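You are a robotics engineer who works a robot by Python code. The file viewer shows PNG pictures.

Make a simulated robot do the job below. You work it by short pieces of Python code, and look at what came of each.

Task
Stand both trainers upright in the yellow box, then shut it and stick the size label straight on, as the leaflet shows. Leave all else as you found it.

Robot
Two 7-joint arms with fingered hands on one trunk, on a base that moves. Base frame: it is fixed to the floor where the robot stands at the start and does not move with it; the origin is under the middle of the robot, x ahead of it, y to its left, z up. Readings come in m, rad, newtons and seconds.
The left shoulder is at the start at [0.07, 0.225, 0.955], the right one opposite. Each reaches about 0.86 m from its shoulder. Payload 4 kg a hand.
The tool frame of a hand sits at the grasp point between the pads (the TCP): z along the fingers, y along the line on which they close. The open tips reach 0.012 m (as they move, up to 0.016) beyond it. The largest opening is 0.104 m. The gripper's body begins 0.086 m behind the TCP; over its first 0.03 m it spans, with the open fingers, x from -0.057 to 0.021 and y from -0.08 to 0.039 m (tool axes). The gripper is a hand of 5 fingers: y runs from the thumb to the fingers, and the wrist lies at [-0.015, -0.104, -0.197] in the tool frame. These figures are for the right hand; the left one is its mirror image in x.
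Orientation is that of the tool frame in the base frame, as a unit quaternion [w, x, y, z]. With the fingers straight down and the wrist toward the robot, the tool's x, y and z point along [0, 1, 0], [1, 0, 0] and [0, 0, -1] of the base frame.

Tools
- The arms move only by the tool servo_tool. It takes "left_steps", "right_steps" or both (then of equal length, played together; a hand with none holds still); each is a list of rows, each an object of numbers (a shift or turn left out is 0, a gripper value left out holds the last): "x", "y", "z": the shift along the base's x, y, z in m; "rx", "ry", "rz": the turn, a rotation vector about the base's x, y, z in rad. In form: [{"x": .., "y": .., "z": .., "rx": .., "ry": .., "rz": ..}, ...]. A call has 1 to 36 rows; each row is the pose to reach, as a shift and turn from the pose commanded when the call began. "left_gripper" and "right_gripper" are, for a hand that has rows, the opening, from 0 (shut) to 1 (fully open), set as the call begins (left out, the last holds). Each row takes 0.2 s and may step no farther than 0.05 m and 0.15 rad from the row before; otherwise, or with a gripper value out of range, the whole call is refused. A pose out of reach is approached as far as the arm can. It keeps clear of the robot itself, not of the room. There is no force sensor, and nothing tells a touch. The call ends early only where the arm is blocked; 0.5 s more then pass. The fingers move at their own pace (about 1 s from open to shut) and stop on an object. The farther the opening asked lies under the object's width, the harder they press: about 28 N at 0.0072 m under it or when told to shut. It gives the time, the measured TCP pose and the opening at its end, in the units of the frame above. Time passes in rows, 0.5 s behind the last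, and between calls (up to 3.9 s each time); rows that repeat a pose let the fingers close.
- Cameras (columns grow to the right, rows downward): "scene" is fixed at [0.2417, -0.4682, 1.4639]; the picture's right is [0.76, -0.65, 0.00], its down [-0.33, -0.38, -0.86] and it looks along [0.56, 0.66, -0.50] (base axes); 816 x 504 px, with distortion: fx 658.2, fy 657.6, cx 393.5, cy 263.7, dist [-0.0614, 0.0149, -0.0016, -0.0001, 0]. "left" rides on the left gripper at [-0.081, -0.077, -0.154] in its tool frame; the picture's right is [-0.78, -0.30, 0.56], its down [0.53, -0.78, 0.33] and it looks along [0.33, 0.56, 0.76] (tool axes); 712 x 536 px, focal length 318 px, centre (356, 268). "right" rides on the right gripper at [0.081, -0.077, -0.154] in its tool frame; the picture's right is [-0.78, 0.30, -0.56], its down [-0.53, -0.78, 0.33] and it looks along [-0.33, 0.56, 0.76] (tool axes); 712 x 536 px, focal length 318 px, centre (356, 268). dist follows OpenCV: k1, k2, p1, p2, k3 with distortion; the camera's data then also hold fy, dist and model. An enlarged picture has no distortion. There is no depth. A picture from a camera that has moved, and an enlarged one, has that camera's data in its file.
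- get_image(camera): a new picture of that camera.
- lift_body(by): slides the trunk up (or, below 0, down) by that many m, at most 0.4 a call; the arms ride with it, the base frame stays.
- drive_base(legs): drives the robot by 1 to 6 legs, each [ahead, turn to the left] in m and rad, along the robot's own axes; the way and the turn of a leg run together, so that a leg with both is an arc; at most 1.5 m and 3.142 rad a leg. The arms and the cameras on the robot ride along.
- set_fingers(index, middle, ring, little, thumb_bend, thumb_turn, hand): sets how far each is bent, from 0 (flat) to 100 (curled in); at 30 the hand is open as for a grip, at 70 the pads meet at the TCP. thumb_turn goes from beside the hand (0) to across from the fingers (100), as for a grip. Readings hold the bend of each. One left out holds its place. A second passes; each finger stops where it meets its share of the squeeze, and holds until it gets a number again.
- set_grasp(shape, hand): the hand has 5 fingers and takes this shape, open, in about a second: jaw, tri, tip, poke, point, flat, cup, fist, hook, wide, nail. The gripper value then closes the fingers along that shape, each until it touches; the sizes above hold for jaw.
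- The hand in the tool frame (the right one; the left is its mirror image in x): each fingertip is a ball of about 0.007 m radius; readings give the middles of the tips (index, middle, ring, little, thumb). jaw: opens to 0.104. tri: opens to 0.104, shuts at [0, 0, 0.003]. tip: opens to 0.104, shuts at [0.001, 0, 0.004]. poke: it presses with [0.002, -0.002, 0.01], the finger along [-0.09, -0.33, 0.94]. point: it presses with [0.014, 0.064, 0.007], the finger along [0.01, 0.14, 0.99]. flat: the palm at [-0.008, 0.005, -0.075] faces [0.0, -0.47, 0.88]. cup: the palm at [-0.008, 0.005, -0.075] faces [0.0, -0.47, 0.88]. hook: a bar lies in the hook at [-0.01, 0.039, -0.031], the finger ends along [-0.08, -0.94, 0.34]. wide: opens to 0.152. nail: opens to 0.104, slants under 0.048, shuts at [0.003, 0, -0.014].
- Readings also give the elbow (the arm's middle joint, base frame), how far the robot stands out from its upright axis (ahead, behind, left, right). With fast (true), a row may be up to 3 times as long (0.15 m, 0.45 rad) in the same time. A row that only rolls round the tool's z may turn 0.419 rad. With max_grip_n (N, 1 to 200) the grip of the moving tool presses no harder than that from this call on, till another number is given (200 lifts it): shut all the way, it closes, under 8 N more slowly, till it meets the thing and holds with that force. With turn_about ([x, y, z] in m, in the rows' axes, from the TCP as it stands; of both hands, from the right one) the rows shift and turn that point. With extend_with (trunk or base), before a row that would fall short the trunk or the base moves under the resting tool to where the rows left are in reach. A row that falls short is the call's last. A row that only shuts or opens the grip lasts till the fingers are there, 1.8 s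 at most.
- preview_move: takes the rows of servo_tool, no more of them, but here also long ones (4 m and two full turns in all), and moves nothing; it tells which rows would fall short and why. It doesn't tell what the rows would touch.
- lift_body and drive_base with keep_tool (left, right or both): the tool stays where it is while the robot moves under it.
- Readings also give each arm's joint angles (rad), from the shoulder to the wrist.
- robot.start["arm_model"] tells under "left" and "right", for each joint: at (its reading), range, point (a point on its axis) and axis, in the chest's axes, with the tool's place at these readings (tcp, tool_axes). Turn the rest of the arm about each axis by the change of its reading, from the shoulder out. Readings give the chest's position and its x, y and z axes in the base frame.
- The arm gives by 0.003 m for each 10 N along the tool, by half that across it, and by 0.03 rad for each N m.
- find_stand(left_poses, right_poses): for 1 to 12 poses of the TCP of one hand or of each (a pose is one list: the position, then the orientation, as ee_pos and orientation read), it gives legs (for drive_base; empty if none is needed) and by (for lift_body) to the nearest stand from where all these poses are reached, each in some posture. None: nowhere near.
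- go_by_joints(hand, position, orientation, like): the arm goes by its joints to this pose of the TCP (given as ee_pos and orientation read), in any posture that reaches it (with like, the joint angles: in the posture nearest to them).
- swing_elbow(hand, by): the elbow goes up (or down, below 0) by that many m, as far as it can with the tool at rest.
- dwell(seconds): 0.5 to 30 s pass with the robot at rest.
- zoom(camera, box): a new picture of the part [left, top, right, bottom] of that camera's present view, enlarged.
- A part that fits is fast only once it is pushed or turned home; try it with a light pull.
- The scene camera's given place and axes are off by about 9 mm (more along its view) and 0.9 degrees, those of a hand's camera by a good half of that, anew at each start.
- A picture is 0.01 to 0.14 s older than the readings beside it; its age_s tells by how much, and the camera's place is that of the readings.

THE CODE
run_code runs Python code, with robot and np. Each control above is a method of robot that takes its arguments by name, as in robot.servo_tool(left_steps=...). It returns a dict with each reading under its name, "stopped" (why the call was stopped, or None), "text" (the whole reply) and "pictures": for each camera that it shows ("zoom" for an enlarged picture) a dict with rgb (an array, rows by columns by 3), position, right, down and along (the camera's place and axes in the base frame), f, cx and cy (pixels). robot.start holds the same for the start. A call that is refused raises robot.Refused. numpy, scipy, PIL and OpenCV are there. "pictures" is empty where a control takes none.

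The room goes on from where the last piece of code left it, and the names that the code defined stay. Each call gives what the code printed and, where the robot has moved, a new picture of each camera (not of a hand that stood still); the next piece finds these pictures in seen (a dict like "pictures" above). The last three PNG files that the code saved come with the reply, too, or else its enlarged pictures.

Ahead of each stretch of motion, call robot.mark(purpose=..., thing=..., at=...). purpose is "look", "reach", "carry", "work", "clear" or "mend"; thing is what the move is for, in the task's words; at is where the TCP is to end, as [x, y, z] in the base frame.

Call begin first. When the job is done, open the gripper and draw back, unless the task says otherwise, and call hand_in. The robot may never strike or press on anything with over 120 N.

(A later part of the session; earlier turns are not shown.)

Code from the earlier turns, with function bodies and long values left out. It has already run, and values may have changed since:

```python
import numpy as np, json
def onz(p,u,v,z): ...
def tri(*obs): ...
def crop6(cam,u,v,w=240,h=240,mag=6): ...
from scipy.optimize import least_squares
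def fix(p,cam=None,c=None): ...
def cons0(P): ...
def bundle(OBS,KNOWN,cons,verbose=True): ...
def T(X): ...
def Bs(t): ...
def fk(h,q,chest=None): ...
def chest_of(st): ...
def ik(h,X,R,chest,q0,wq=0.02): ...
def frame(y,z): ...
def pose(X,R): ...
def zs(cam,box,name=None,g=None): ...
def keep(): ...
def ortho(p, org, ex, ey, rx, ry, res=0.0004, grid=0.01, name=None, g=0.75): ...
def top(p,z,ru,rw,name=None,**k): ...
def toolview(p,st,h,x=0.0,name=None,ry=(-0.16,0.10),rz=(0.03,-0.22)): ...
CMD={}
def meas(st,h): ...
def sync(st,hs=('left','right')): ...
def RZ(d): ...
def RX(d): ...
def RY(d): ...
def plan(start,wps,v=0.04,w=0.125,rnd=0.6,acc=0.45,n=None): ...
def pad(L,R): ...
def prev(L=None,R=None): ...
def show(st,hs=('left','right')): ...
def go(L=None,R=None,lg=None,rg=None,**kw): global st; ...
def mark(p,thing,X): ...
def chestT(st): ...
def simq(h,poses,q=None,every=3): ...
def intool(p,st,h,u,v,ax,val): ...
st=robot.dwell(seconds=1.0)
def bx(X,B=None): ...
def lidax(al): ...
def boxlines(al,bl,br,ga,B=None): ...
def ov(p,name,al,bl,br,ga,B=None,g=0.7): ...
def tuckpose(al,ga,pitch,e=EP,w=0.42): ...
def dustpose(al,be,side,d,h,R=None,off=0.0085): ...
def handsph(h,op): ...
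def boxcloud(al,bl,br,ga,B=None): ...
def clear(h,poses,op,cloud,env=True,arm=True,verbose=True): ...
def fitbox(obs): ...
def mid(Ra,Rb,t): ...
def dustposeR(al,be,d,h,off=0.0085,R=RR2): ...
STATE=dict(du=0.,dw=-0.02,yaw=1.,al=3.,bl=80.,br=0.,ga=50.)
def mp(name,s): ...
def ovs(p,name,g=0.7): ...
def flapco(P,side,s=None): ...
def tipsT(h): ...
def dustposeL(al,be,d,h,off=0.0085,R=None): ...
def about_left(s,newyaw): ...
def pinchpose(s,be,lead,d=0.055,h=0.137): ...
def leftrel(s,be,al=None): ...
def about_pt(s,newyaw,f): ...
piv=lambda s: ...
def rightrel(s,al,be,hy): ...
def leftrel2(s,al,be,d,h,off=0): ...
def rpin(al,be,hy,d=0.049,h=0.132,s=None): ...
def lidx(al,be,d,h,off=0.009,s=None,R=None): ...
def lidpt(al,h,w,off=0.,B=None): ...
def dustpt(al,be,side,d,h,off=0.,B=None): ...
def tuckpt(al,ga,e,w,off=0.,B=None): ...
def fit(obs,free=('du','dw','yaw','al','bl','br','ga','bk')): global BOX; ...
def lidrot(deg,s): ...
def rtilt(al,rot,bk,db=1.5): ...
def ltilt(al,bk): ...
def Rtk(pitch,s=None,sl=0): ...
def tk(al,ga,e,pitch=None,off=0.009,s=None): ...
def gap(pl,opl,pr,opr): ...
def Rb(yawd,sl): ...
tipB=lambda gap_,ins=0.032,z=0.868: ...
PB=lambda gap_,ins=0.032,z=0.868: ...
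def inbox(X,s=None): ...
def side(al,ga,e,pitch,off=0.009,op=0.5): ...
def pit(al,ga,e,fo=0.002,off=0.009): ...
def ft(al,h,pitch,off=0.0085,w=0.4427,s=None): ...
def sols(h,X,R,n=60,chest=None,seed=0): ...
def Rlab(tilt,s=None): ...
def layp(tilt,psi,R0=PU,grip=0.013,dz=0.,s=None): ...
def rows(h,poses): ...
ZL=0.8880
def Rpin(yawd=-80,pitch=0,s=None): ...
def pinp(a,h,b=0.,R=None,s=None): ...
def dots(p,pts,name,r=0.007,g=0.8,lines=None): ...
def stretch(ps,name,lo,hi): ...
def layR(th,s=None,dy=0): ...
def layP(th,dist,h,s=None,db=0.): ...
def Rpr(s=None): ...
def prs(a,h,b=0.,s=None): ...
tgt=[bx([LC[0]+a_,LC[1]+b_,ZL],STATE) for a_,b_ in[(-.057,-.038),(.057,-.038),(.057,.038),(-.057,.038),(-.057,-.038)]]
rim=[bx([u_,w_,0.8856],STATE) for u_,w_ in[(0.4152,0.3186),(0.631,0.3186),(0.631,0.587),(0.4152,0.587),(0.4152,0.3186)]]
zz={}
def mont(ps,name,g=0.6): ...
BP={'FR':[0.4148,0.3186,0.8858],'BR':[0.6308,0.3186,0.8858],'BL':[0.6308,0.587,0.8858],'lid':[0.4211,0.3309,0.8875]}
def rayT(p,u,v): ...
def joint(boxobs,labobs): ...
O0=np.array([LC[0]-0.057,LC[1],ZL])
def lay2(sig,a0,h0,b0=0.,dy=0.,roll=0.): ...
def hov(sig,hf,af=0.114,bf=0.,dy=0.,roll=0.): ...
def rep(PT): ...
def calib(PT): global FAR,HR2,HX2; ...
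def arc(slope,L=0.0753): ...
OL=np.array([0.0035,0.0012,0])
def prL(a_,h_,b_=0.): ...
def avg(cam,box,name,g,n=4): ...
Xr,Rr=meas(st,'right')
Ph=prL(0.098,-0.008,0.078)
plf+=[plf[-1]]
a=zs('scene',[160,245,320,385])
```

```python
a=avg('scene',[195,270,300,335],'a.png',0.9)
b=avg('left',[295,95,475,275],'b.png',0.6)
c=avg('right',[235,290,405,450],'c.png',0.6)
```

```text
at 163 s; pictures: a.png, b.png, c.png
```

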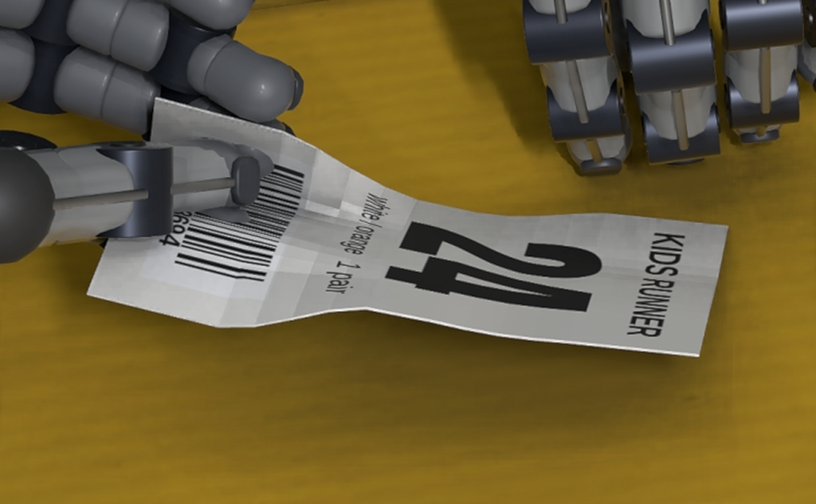

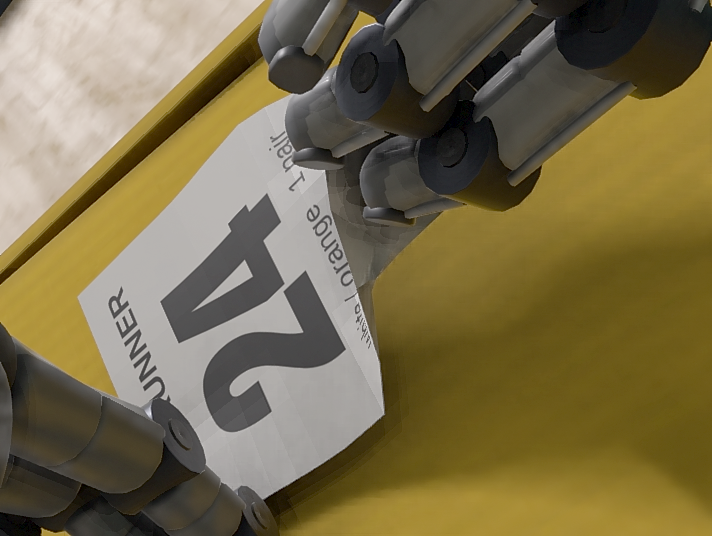

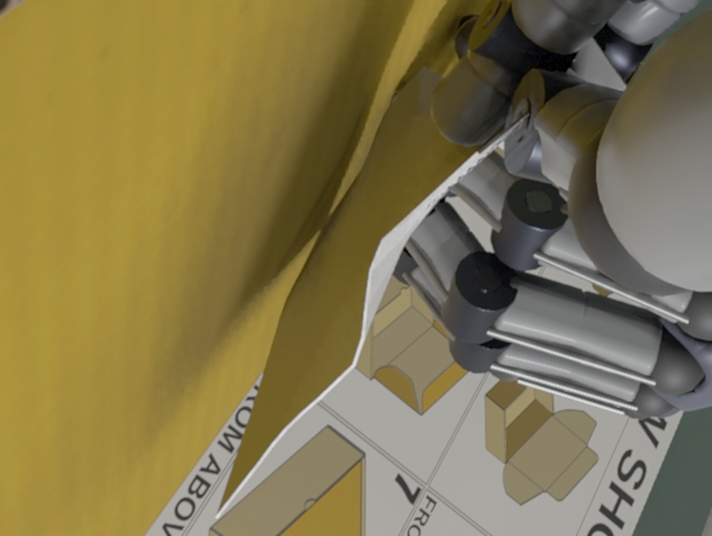

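```python
zz['lBL']=zs('left',[280,470,360,530]);zz['lBR']=zs('left',[215,165,295,225]);zz['rFR']=zs('right',[30,370,110,430]);zz['rFL']=zs('right',[390,115,470,175])
mont([zz[k] for k in('lBL','lBR')],'a.png',0.5);mont([zz[k] for k in('rFR','rFL')],'b.png',0.5)
lo={'BR':[(a,699,355),(b,78,296),(c,217,517)],'BL':[(a,728,225),(c,290,296)],'MR':[(a,365,308),(b,238,124),(c,354,366)],'ML':[(a,415,200),(b,384,413)],'FR':[(a,87,294),(c,528,113)]}
for k,v in lo.items():
    X,e=tri(*[(fix(p),u,v_) for p,u,v_ in v]);print(k,inbox(T(X))-O0,e)
```

```text
BR [ 0.1075 -0.044   0.0166] [0.0019, 0.0017, 0.0008]
BL [0.1171 0.0124 0.0032] [0.0049, 0.0049]
MR [ 0.0464 -0.0348  0.0288] [0.0015, 0.0014, 0.0004]
ML [0.0525 0.036  0.006 ] [0.0014, 0.0014]
FR [-0.0058 -0.0186  0.0318] [0.004, 0.004]
at 163 s; pictures: a.png, b.png
```

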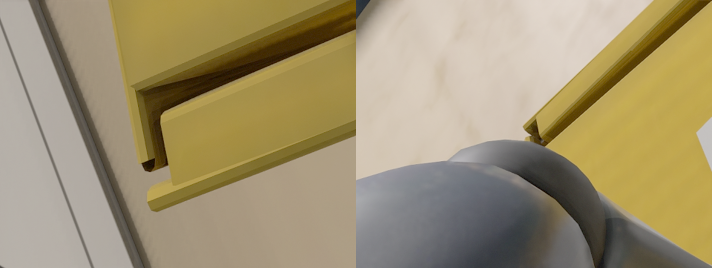

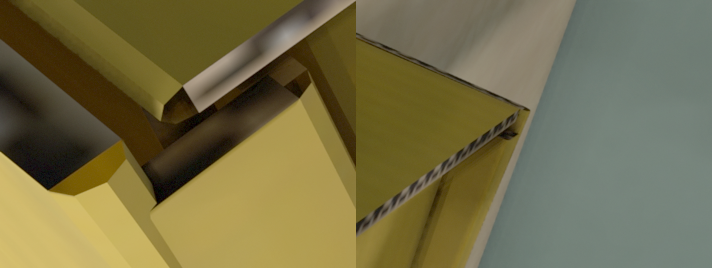

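```python
sa=avg('scene',[160,345,200,375],'a.png',0.8,2);sb=avg('scene',[305,335,345,365],'b.png',0.8,2);sc=avg('scene',[295,245,335,275],'c.png',0.8,2)
mont([sa,sb,sc],'a.png',0.8)
```

```text
at 163 s; pictures: b.png, c.png, a.png
```

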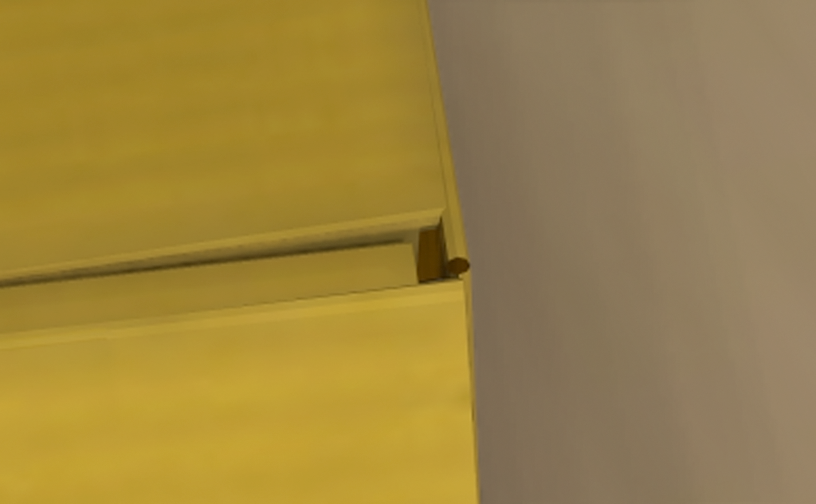

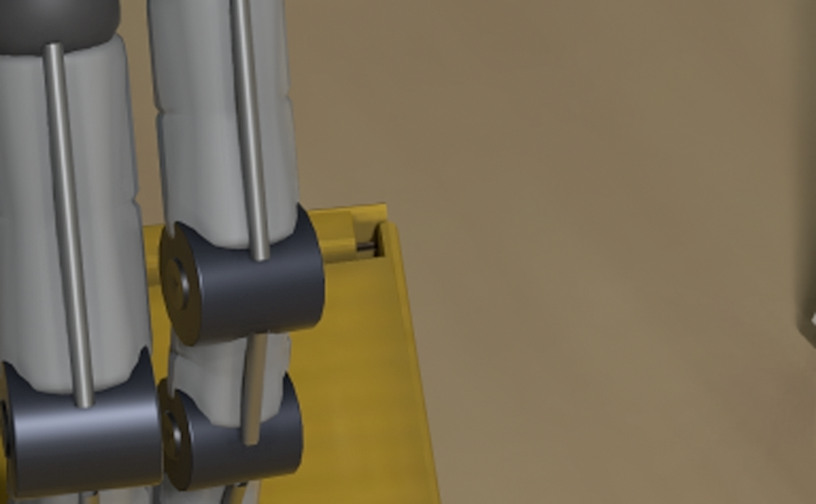

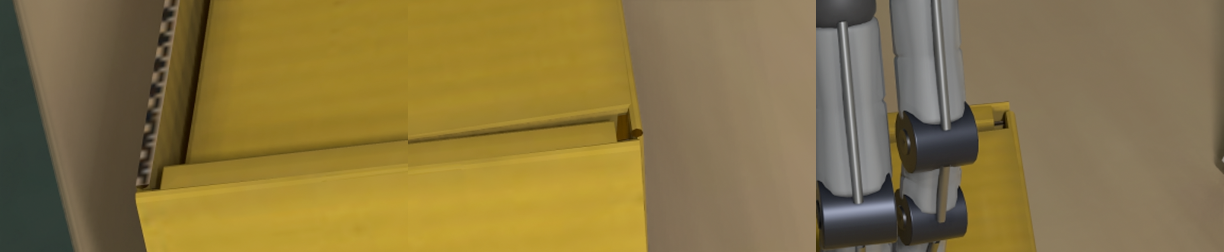

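```python
def boxcheck(obs):
    P=[];Q=[]
    for k,p,u,v in obs:
        X=T(onz(fix(p),u,v,0.8858));print(k,inbox(X),BP[k]);P.append(X[:2]);Q.append(k)
    def f(x):
        s=dict(STATE);s.update(du=x[0],dw=x[1],yaw=x[2]);return np.concatenate([bx(BP[k],s)[:2]-p for k,p in zip(Q,P)])
    s=least_squares(f,[STATE['du'],STATE['dw'],STATE['yaw']],x_scale=[.01,.01,3]);print('fit',s.x,'was',STATE['du'],STATE['dw'],STATE['yaw'],(f(s.x)*1000).round(1));return s.x
x=boxcheck([('FR',sa,272,388),('BR',sb,463,286),('BL',sc,386,206)])
bo=[('BL',zz['lBL'],300,408),('BR',zz['lBR'],338,252),('FR',zz['rFR'],150,385),('FL',zz['rFL'],344,222)]
lo={'BR':[(a,699,355),(b,78,296),(c,217,517)],'MR':[(a,365,308),(b,238,124),(c,354,366)],'ML':[(a,415,200),(b,384,413)],'NRfar':[(a,230,326),(c,378,245)]}
PT6,OFF=joint(bo,lo)
for k,v in PT6.items(): print(k,inbox(v)-O0)
for z_ in(-0.002,0.002): print('BL',inbox(T(onz(fix(a),728,225,ZL+z_)))-O0)
print('tips',inbox(tipsT('right')+OFF['right'])-O0)
```

```text
FR [0.4163 0.3166 0.8858] [0.4148, 0.3186, 0.8858]
BR [0.6322 0.3185 0.8858] [0.6308, 0.3186, 0.8858]
BL [0.6306 0.5879 0.8858] [0.6308, 0.587, 0.8858]
fit [ -0.0196  -0.0002 -14.5872] was -0.020010910580916665 0.0006469940603013407 -15.041603155165358 [ 0.2  0.4  0.3  0.3 -0.5 -0.6]
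offs [ 0.003   0.0025  0.0003  0.0025  0.002  -0.0005] res mm [0.8 0.9 1.1 0.2 0.4 0.8 0.8 0.2 0.3 0.3 0.1 0.1 0.1 0.1]
BR [ 0.1088 -0.0418  0.016 ]
MR [ 0.0476 -0.033   0.0282]
ML [0.0538 0.0381 0.005 ]
NRfar [ 0.0219 -0.028   0.0235]
BL [ 0.1163  0.0289 -0.002 ]
BL [0.1163 0.0229 0.002 ]
tips [[0.0187 0.005  0.0232]
 [0.0255 0.0217 0.0333]
 [0.029  0.0154 0.0496]
 [0.024  0.0195 0.0679]
 [0.0187 0.011  0.0328]]
at 163 s; pictures: none, as the robot has not moved
```

```python
STATE.update(du=-0.0196,dw=-0.0002,yaw=-14.62,al=92.3);BOX={k:STATE[k] for k in('du','dw','yaw','bk')}
lidh=lambda a_:-0.041*(0.163-a_)
tgt=[bx(O0+[a_,b_,lidh(a_)],STATE) for a_,b_ in[(0,-.038),(.114,-.038),(.114,.038),(0,.038),(0,-.038)]]
rim=[bx([u_,w_,0.8856],STATE) for u_,w_ in[(0.4152,0.3186),(0.631,0.3186),(0.631,0.587),(0.4152,0.587),(0.4152,0.3186)]]
tp=tipsT('right')+OFF['right'];PIN=(tp[0]+tp[4])/2
hh=PT6['ML']-PT6['MR'];hh/=np.linalg.norm(hh)
Mc=(PT6['ML']+PT6['MR'])/2
e1=Mc-PIN;print('pinch to mid',np.linalg.norm(e1),e1@hh);e1-=hh*(e1@hh);e1/=np.linalg.norm(e1)
RLn=np.stack([e1,hh,np.cross(e1,hh)],1);Xc,Rc=CMD['right']
print(RZ(-STATE['yaw'])@RLn, (PT6['BR']-PT6['MR'])@hh)
HR3=RLn.T@Rc;HX3=RLn.T@(Xc-PIN)
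def lay3(sig,a0,h0,b0=0.,dy=0.,roll=0.):
    Rn=RZ(STATE['yaw']+dy)@RY(sig)@RX(roll)
    return bx(O0+[a0,b0,h0],STATE)+Rn@HX3,Rn@HR3
for sig in(24,28,32):
    P=lay3(sig,0.0168,0.016);S=handsph('right',0.03);W_=inbox(P[0]+OFF['right']+S[:,:3]@P[1].T)-O0
    m=W_[:,0]>-0.06;print(sig,'low',(W_[m,2]-S[m,3]-lidh(W_[m,0])).min().round(4),'cam',W_[-2],gap(CMD['left'],0.22,P,0),gap(prL(0.093,-0.01),0.22,P,0))
    pr=plan((Xc,Rc),[P],v=0.01,w=0.08);prev(R=pr);simq('right',pr,every=20)
```

```text
pinch to mid 0.034372549800601476 0.0010326285160890084
[[ 0.9263  0.0896  0.3659]
 [-0.1932  0.9469  0.2572]
 [-0.3234 -0.3089  0.8944]] 0.0004619074840973303
24 low 0.0055 cam [-0.1122 -0.1395 -0.0032] 0.054 0.048
7 rows: every row is in reach
right fingertips at the last pose, as now bent (base frame): [[0.556, 0.303, 0.898], [0.568, 0.311, 0.912], [0.568, 0.3, 0.925], [0.563, 0.301, 0.944], [0.558, 0.307, 0.908]]
0 [0.4609 0.4465 0.9144] [ 0.06  0.39 -0.56  2.31 -2.84  1.06  1.82] 0.0 0.0 elb [0.104 0.161 0.895] wr [0.3   0.355 1.04 ]
6 [0.458  0.4389 0.9014] [-0.04  0.58 -0.5   2.22 -2.45  0.56  1.73] 0.0 0.0 elb [0.075 0.101 0.922] wr [0.303 0.302 0.987]
28 low 0.0057 cam [-0.1132 -0.1395  0.006 ] 0.052 0.048
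7 rows: every row is in reach
right fingertips at the last pose, as now bent (base frame): [[0.556, 0.303, 0.898], [0.569, 0.311, 0.912], [0.569, 0.299, 0.924], [0.566, 0.3, 0.943], [0.559, 0.307, 0.908]]
0 [0.4609 0.4465 0.9144] [ 0.06  0.39 -0.56  2.31 -2.83  1.06  1.82] 0.0 0.0 elb [0.105 0.161 0.895] wr [0.3   0.355 1.04 ]
6 [0.4578 0.4389 0.9014] [-0.03  0.56 -0.47  2.23 -2.4   0.63  1.75] 0.0 0.0 elb [0.079 0.106 0.919] wr [0.309 0.3   0.995]
32 low 0.006 cam [-0.1136 -0.1395  0.0152] 0.051 0.046
7 rows: every row is in reach
right fingertips at the last pose, as now bent (base frame): [[0.556, 0.304, 0.898], [0.569, 0.311, 0.912], [0.57, 0.299, 0.924], [0.568, 0.298, 0.943], [0.559, 0.307, 0.909]]
0 [0.4609 0.4465 0.9144] [ 0.06  0.38 -0.55  2.31 -2.83  1.07  1.82] 0.0 0.0 elb [0.105 0.161 0.895] wr [0.3   0.355 1.04 ]
6 [0.4577 0.439  0.9015] [-0.02  0.54 -0.44  2.23 -2.35  0.7   1.77] 0.0 0.0 elb [0.083 0.112 0.916] wr [0.316 0.299 1.003]
at 163 s; pictures: scene
```

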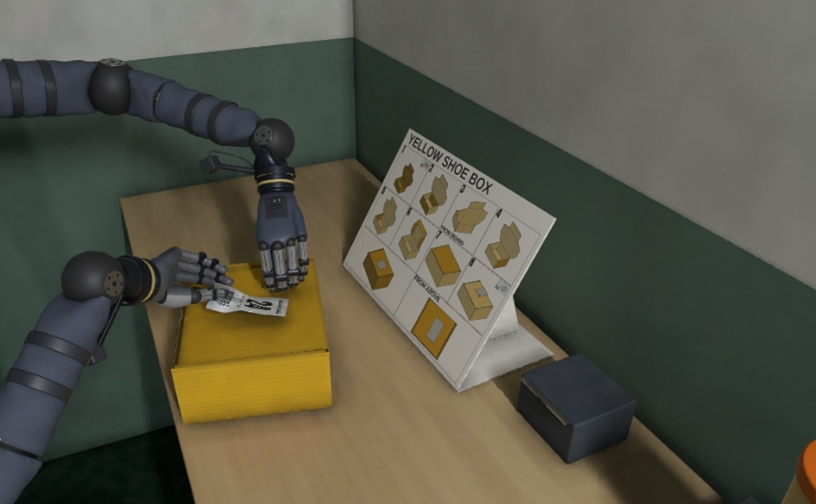

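```python
P=lay3(24,0.0178,0.020)
pr=plan((Xc,Rc),[((Xc+P[0])/2+[0,0,0.003],mid(Rc,P[1],0.5)),P],v=0.01,w=0.08)
mark('mend','size label',P[0])
r=go(R=pr)
print(st['right_fingertips'])
a=avg('scene',[190,270,305,340],'a.png',0.9,2);dots(a,[],'a.png',g=0.9,lines=[tgt])
b=avg('left',[295,95,475,285],'b.png',0.6,2)
c=avg('right',[235,290,405,450],'c.png',0.6,2)
```

```text
['time: 164.4', "right joints allow a turn about the tool's z of: [1.92, -3.491]"] stopped: None chest z 1.2034
right tcp [0.4578 0.4383 0.9036] err [-1.2 -0.3 -1.8] rot [ 0.   0.3 -0.1] w 0.0001 bend [73.0, 65.0, 71.0, 72.0, 77.0, 100.0] 
   q [-0.054, 0.567, -0.48, 2.231, -2.44, 0.579, 1.712] elbow [0.0723 0.1049 0.9208]
[[0.0037, -0.0033, 0.0003], [-0.0144, 0.0115, 0.0061], [-0.0272, 0.0009, 0.0], [-0.0417, 0.0017, -0.0123], [-0.0055, 0.0073, -0.0027]]
at 164 s; pictures: scene, right, a.png, b.png, c.png
```

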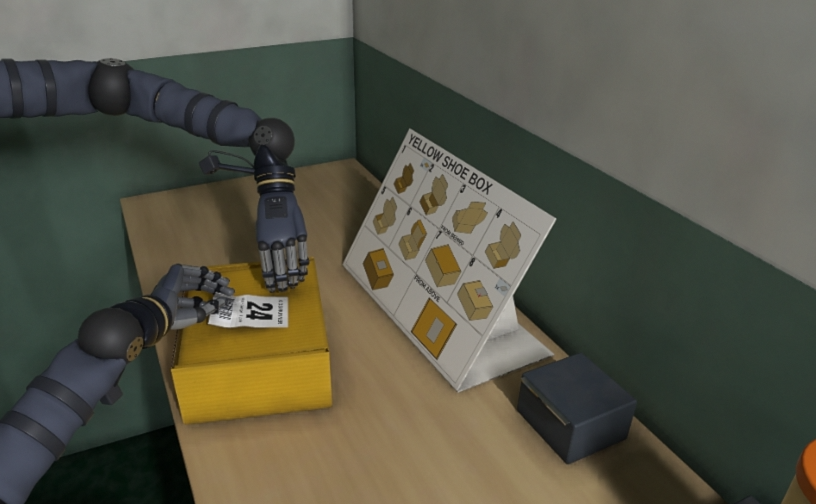

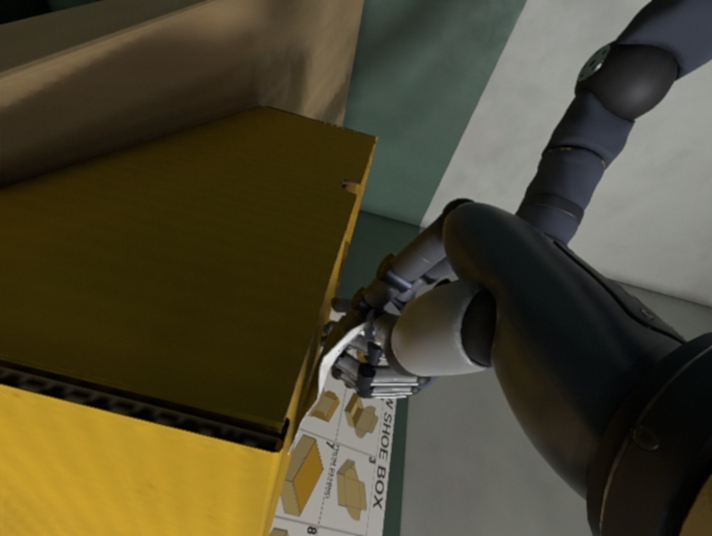

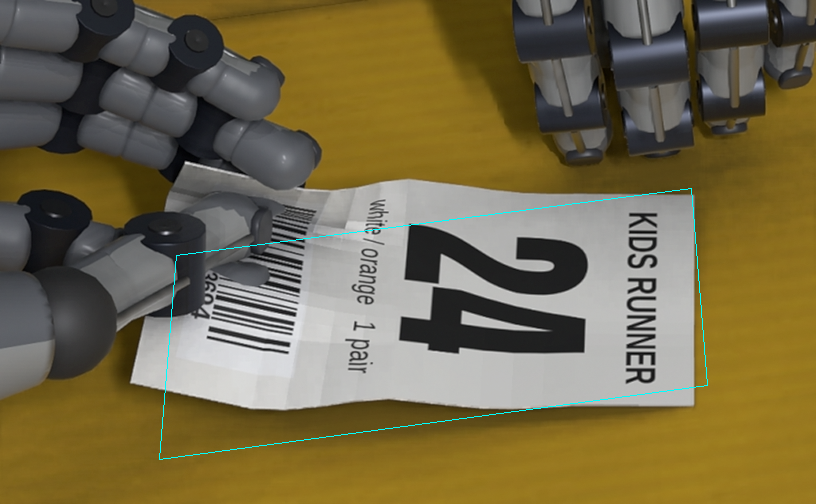

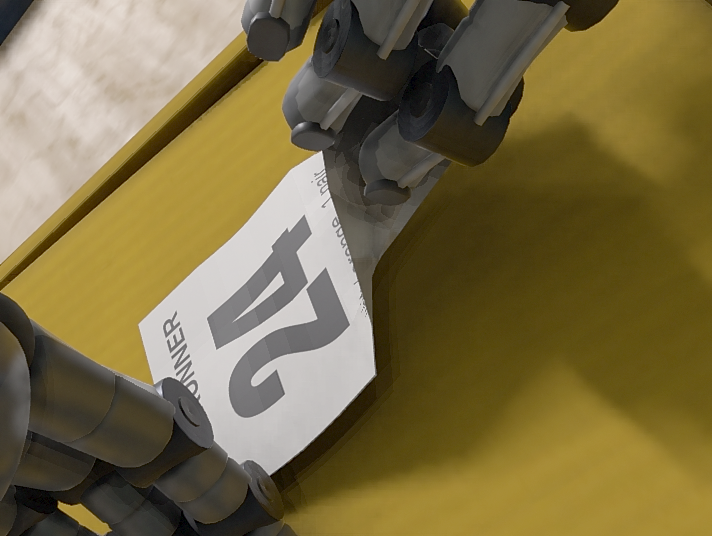

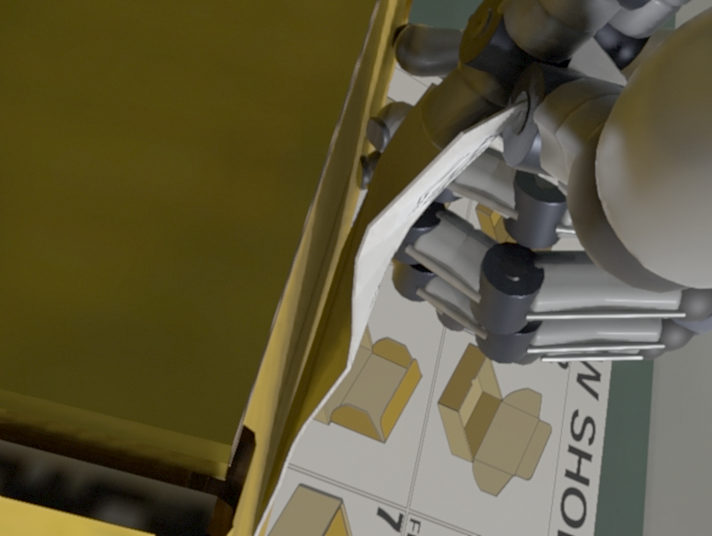

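```python
def onlid(p,u,v,dz=0.0008,off=np.zeros(3)):
    o,d=rayT(p,u,v);o=o+off;h=-0.003
    for i in range(4):
        X=inbox(o+d*(ZL+h+dz-o[2])/d[2])-O0;h=lidh(X[0])
    return X
print('BR',onlid(a,693,405),'BL',onlid(a,693,195),'BR left cam',onlid(b,138,324,off=OFF['left']))
lo={'BR':[(a,693,405),(b,138,324)],'MR':[(a,385,399),(b,288,170)],'ML':[(a,408,179),(b,376,375)]}
PT7,OFF2=joint(bo[:2],lo)
for k,v in PT7.items(): print(k,inbox(v)-O0)
d=onlid(a,693,195)-onlid(a,693,405);print(np.degrees(np.arctan2(d[1],d[0])),np.linalg.norm(d))
d=inbox(PT7['ML'])-inbox(PT7['MR']);print(np.degrees(np.arctan2(d[1],d[0])),np.linalg.norm(d),np.degrees(np.arcsin(d[2]/np.linalg.norm(d))))
```

```text
BR [ 0.1106 -0.0455 -0.0013] BL [ 0.1143  0.0341 -0.0012] BR left cam [ 0.1091 -0.0398 -0.0014]
offs [ 0.0031  0.0026  0.001  -0.      0.     -0.    ] res mm [0.  0.5 0.  0.  0.5 0.5 0.2 0.2]
BR [ 0.1106 -0.0428 -0.0033]
MR [ 0.048  -0.0404  0.0047]
ML [0.0521 0.0357 0.0092]
87.32690241206947 0.07963237363384047
86.92563269236938 0.07633448265979566 3.3597213439011138
at 164 s; pictures: none, as the robot has not moved
```

```python
OL=np.array([0.0032,0.002,0])
P=lay3(24,0.0178+0.0025,0.020,b0=0.0015,dy=3.0,roll=-2.5)
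pr=plan(CMD['right'],[P],v=0.004,w=0.03)
Phv=prL(0.094,0.012,0.0)
plf=plan(CMD['left'],[prL(0.098,0.012,0.074)+(0.012,),prL(0.096,0.02,0.04),Phv],v=0.025,rnd=0.4)
print(len(pr),len(plf));L_,R_=pad(plf,pr);print([gap(l,0.22,r_,0) for l,r_ in zip(L_,R_)])
mark('mend','size label',P[0])
r=go(L=plf,R=pr)
print(st['right_fingertips'])
a=avg('scene',[190,270,305,340],'a.png',0.9,2);dots(a,[],'a.png',g=0.9,lines=[tgt])
b=avg('left',[310,170,550,440],'b.png',0.6,2)
```

```text
5 7
[0.052, 0.051, 0.049, 0.042, 0.043, 0.045, 0.046]
['time: 166.2', "left joints allow a turn about the tool's z of: [0.873, -0.524]", "right joints allow a turn about the tool's z of: [2.094, -3.316]"] stopped: None chest z 1.204
left tcp [0.5321 0.4217 0.9116] err [ 1.1 -0.3 -0.4] rot [ 0.  -0.1 -0.3] w 0.0224 bend [61.0, 61.0, 61.0, 61.0, 62.0, 100.0] 
   q [1.456, 0.169, -1.695, 1.168, 2.08, -1.002, -1.047] elbow [0.3898 0.7649 1.1635]
right tcp [0.4613 0.4395 0.9049] err [-0.8  0.2 -0.7] rot [ 0.2  0.3 -0.2] w 0.0001 bend [73.0, 66.0, 72.0, 72.0, 77.0, 100.0] 
   q [0.021, 0.627, -0.522, 2.21, -2.34, 0.595, 1.669] elbow [0.0961 0.0892 0.9325]
[[0.006, -0.0026, 0.001], [-0.0114, 0.0112, 0.0062], [-0.0268, 0.0, 0.0004], [-0.0417, 0.0017, -0.0123], [-0.003, 0.0071, -0.003]]
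at 166 s; pictures: scene, right, left, a.png, b.png
```

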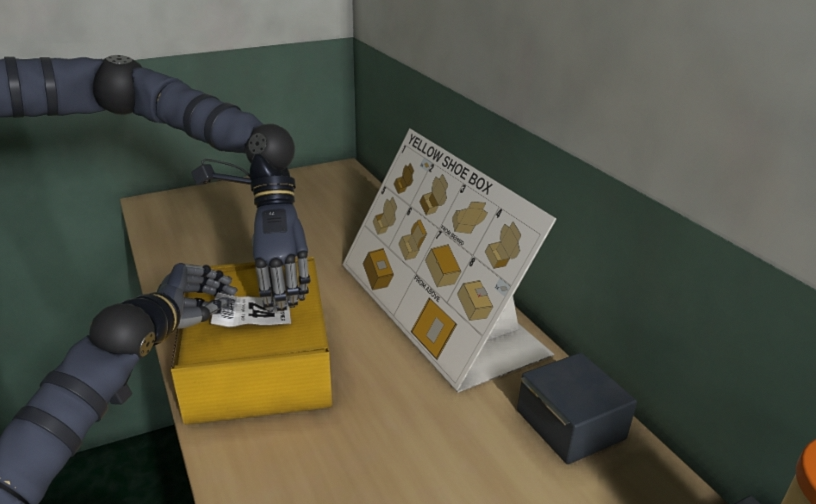

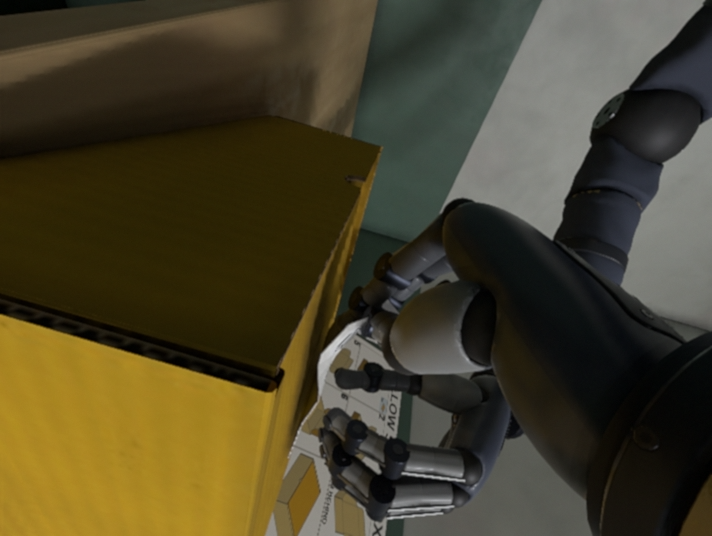

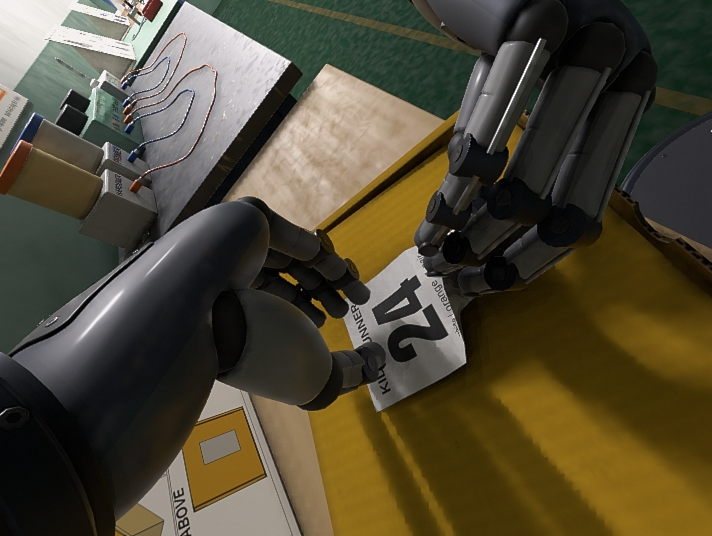

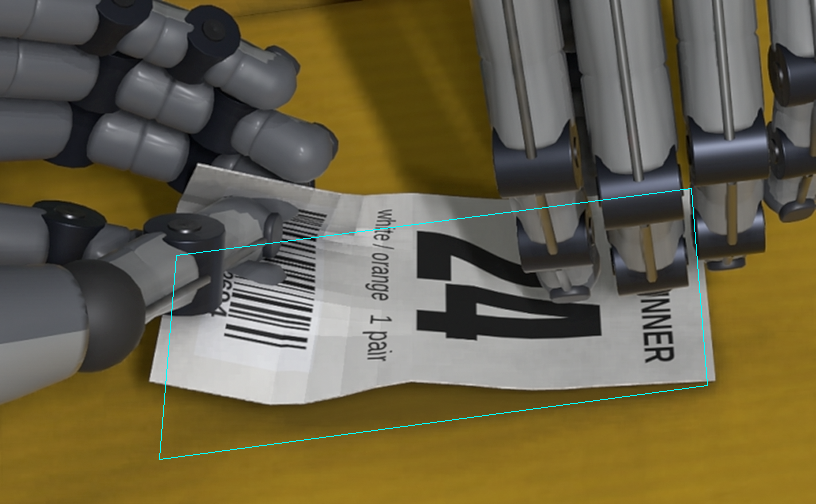

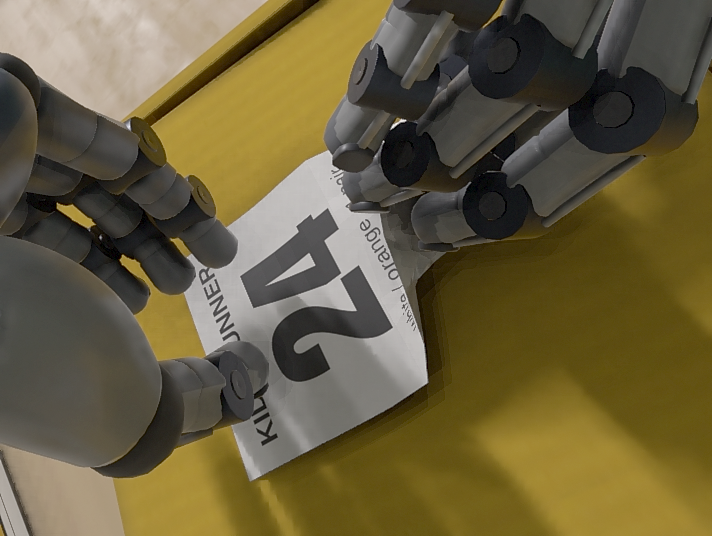

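```python
Pp=prL(0.092,-0.0105)
plf=plan(CMD['left'],[prL(0.0925,0.003)+(0.008,),Pp+(0.005,)],v=0.02,rnd=0.3);plf+=[plf[-1]]*2
mark('work','size label',Pp[0])
r=go(L=plf)
print(inbox(tipsT('left')+OL)-O0,st['right_fingertips'])
a=avg('scene',[190,270,305,340],'a.png',0.9,2);dots(a,[],'a.png',g=0.9,lines=[tgt])
b=avg('left',[310,170,550,440],'b.png',0.6,2)
```

```text
['time: 168.0', "left joints allow a turn about the tool's z of: [0.873, -0.524]"] stopped: None chest z 1.2045
left tcp [0.529  0.4219 0.8949] err [-0.  -0.5  5.4] rot [-0.1 -0.2 -0.2] w 0.0229 bend [61.0, 62.0, 61.0, 61.0, 61.0, 100.0] 
   q [1.422, 0.162, -1.696, 1.15, 2.058, -0.984, -1.061] elbow [0.3852 0.7619 1.1527]
[[ 0.0856 -0.018   0.0025]
 [ 0.1015 -0.0187  0.0033]
 [ 0.1186 -0.0192  0.0067]
 [ 0.1346 -0.0222  0.0195]
 [ 0.0925  0.0197  0.0046]] [[0.0048, -0.003, 0.001], [-0.0134, 0.0098, 0.0049], [-0.0268, 0.0, 0.0004], [-0.0417, 0.0017, -0.0123], [-0.0039, 0.0074, -0.0019]]
at 168 s; pictures: scene, left, a.png, b.png
```

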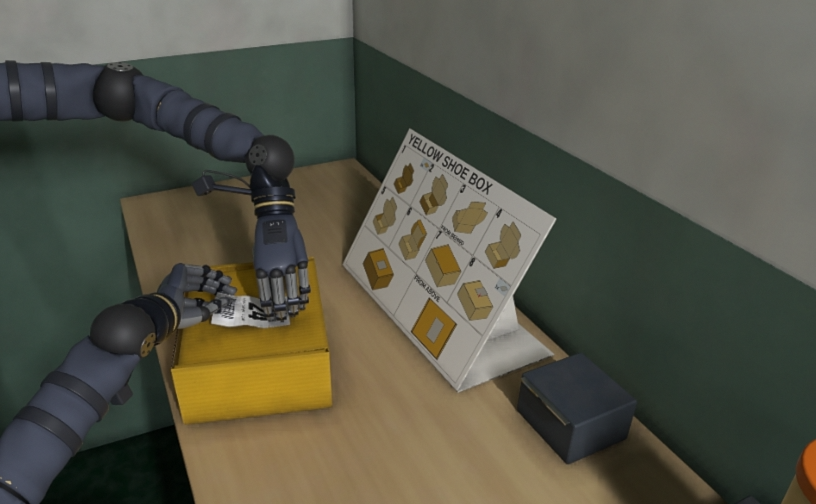

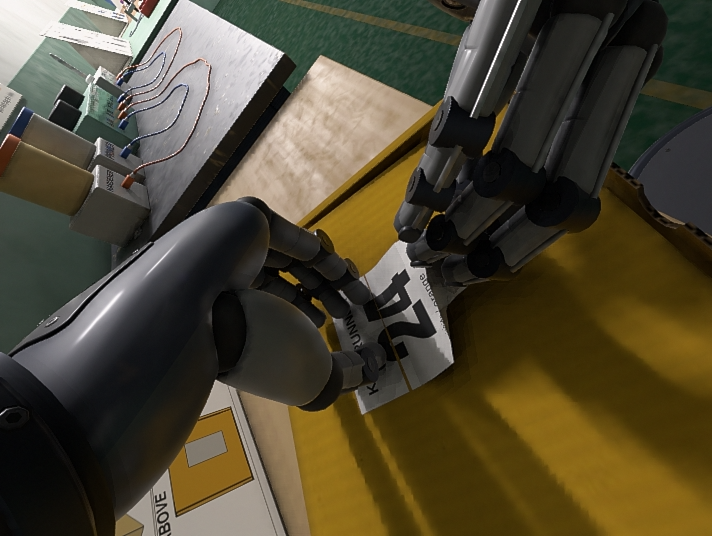

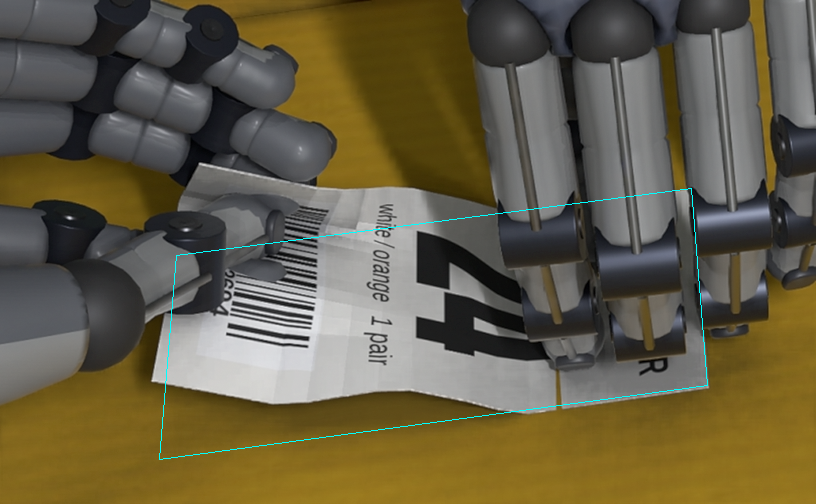

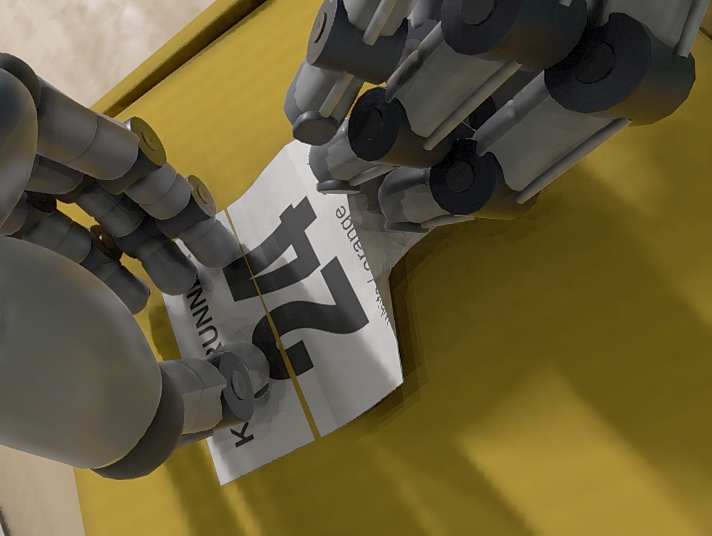

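```python
mark('clear','size label',CMD['right'][0])
r=robot.set_fingers(thumb_bend=58,hand='right');st=r
print(st['right_fingertips'],st['right_bend'],st['stopped']);show(st)
a=avg('scene',[190,270,305,340],'a.png',0.9,2);dots(a,[],'a.png',g=0.9,lines=[tgt])
b=avg('left',[310,170,550,440],'b.png',0.6,2)
c=avg('right',[285,270,425,400],'c.png',0.55,2)
```

```text
[[0.0052, -0.0028, 0.0024], [-0.0134, 0.0098, 0.0049], [-0.0268, 0.0, 0.0004], [-0.0417, 0.0017, -0.0123], [-0.0095, -0.0207, 0.0016]] [73.0, 66.0, 72.0, 72.0, 62.0, 100.0] None
left tcp [0.5285 0.4214 0.8954] err [-0.5 -1.   5.9] rot [-0.1 -0.3 -0.3] w 0.0225 bend [61.0, 62.0, 61.0, 61.0, 61.0, 100.0] 
   q [1.422, 0.162, -1.696, 1.152, 2.059, -0.984, -1.061] elbow [0.3852 0.7619 1.1527]
right tcp [0.4609 0.4397 0.9049] err [-1.2  0.4 -0.7] rot [ 0.1 -0.1  0.1] w 0.0078 bend [73.0, 66.0, 72.0, 72.0, 62.0, 100.0] 
   q [0.024, 0.635, -0.527, 2.206, -2.327, 0.588, 1.66] elbow [0.0928 0.0885 0.9337]
at 169 s; pictures: scene, right, a.png, b.png, c.png
```

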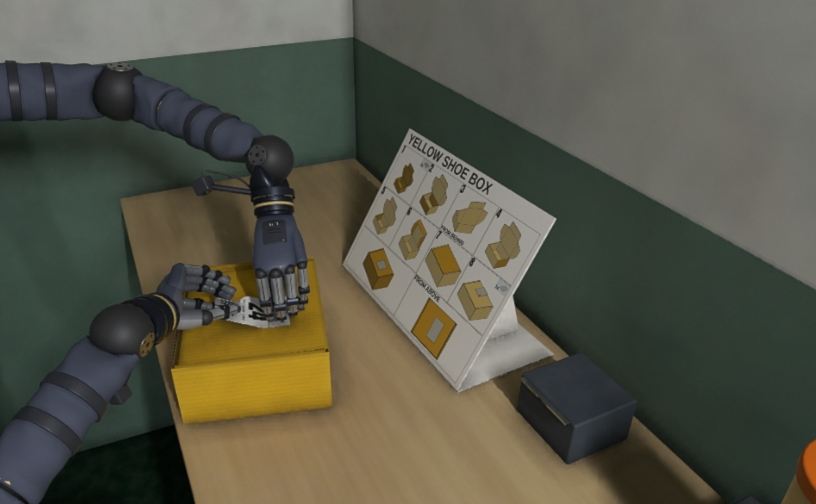

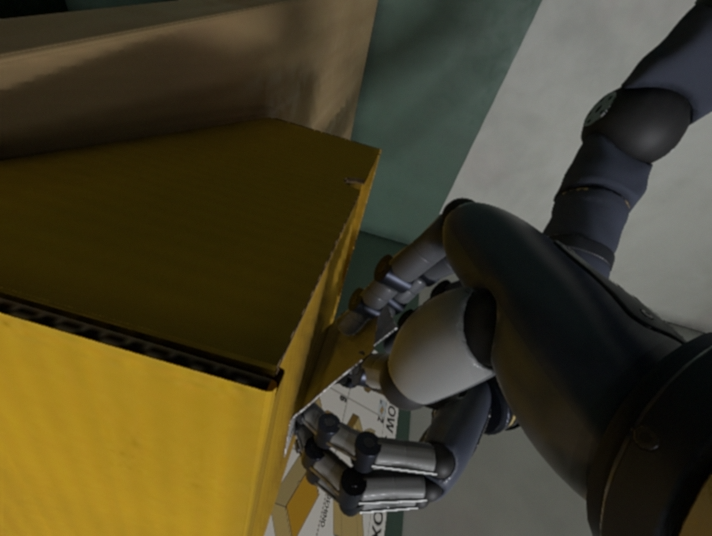

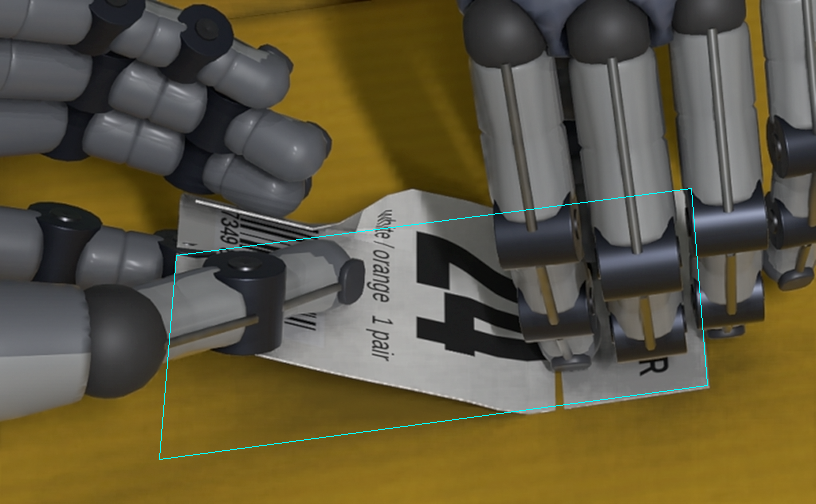

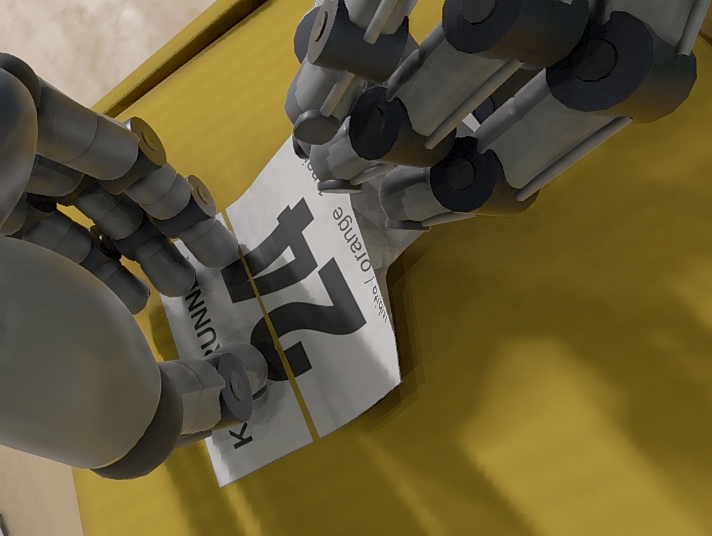

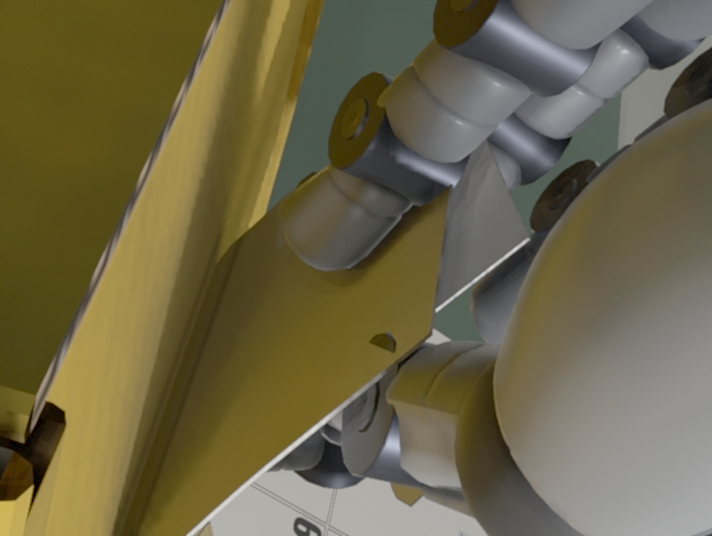

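```python
Xc,Rc=CMD['right'];Rb_=RZ(STATE['yaw'])
wl=[(Xc+Rb_@np.array([-0.018,0,0.005]),Rc,0.006),(Xc+Rb_@np.array([-0.045,-0.004,0.014]),Rc,0.014)]
pr=plan((Xc,Rc),wl,v=0.02,rnd=0.3)
prev(R=pr);simq('right',pr,every=20)
mark('clear','size label',pr[-1][0])
r=go(R=pr)
print(st['right_fingertips'])
a=avg('scene',[180,265,305,345],'a.png',0.9,2);dots(a,[],'a.png',g=0.9,lines=[tgt])
b=avg('left',[310,170,570,440],'b.png',0.6,2)
```

```text
8 rows: every row is in reach
right fingertips at the last pose, as now bent (base frame): [[0.519, 0.319, 0.913], [0.53, 0.33, 0.929], [0.531, 0.319, 0.943], [0.527, 0.32, 0.962], [0.524, 0.301, 0.925]]
0 [0.461  0.4395 0.9059] [ 0.03  0.64 -0.52  2.21 -2.33  0.6   1.67] 0.0 0.0 elb [0.095 0.088 0.934] wr [0.317 0.296 0.999]
7 [0.4175 0.4467 0.9196] [-0.1   0.62 -0.49  2.36 -2.45  0.65  1.72] 0.0 0.0 elb [0.06  0.092 0.93 ] wr [0.273 0.303 1.012]
['time: 172.1', "right joints allow a turn about the tool's z of: [2.094, -3.316]"] stopped: None chest z 1.2033
right tcp [0.4149 0.4469 0.919 ] err [-2.7  0.2 -0.6] rot [ 0.1 -0.1  0.1] w 0.009 bend [73.0, 66.0, 72.0, 72.0, 58.0, 100.0] 
   q [-0.101, 0.62, -0.494, 2.361, -2.463, 0.649, 1.735] elbow [0.0582 0.0915 0.9257]
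[[0.005, -0.0031, 0.0009], [-0.0126, 0.0094, 0.0063], [-0.0268, 0.0, 0.0004], [-0.0417, 0.0017, -0.0123], [-0.0066, -0.0241, 0.003]]
at 172 s; pictures: scene, right, left, a.png, b.png
```

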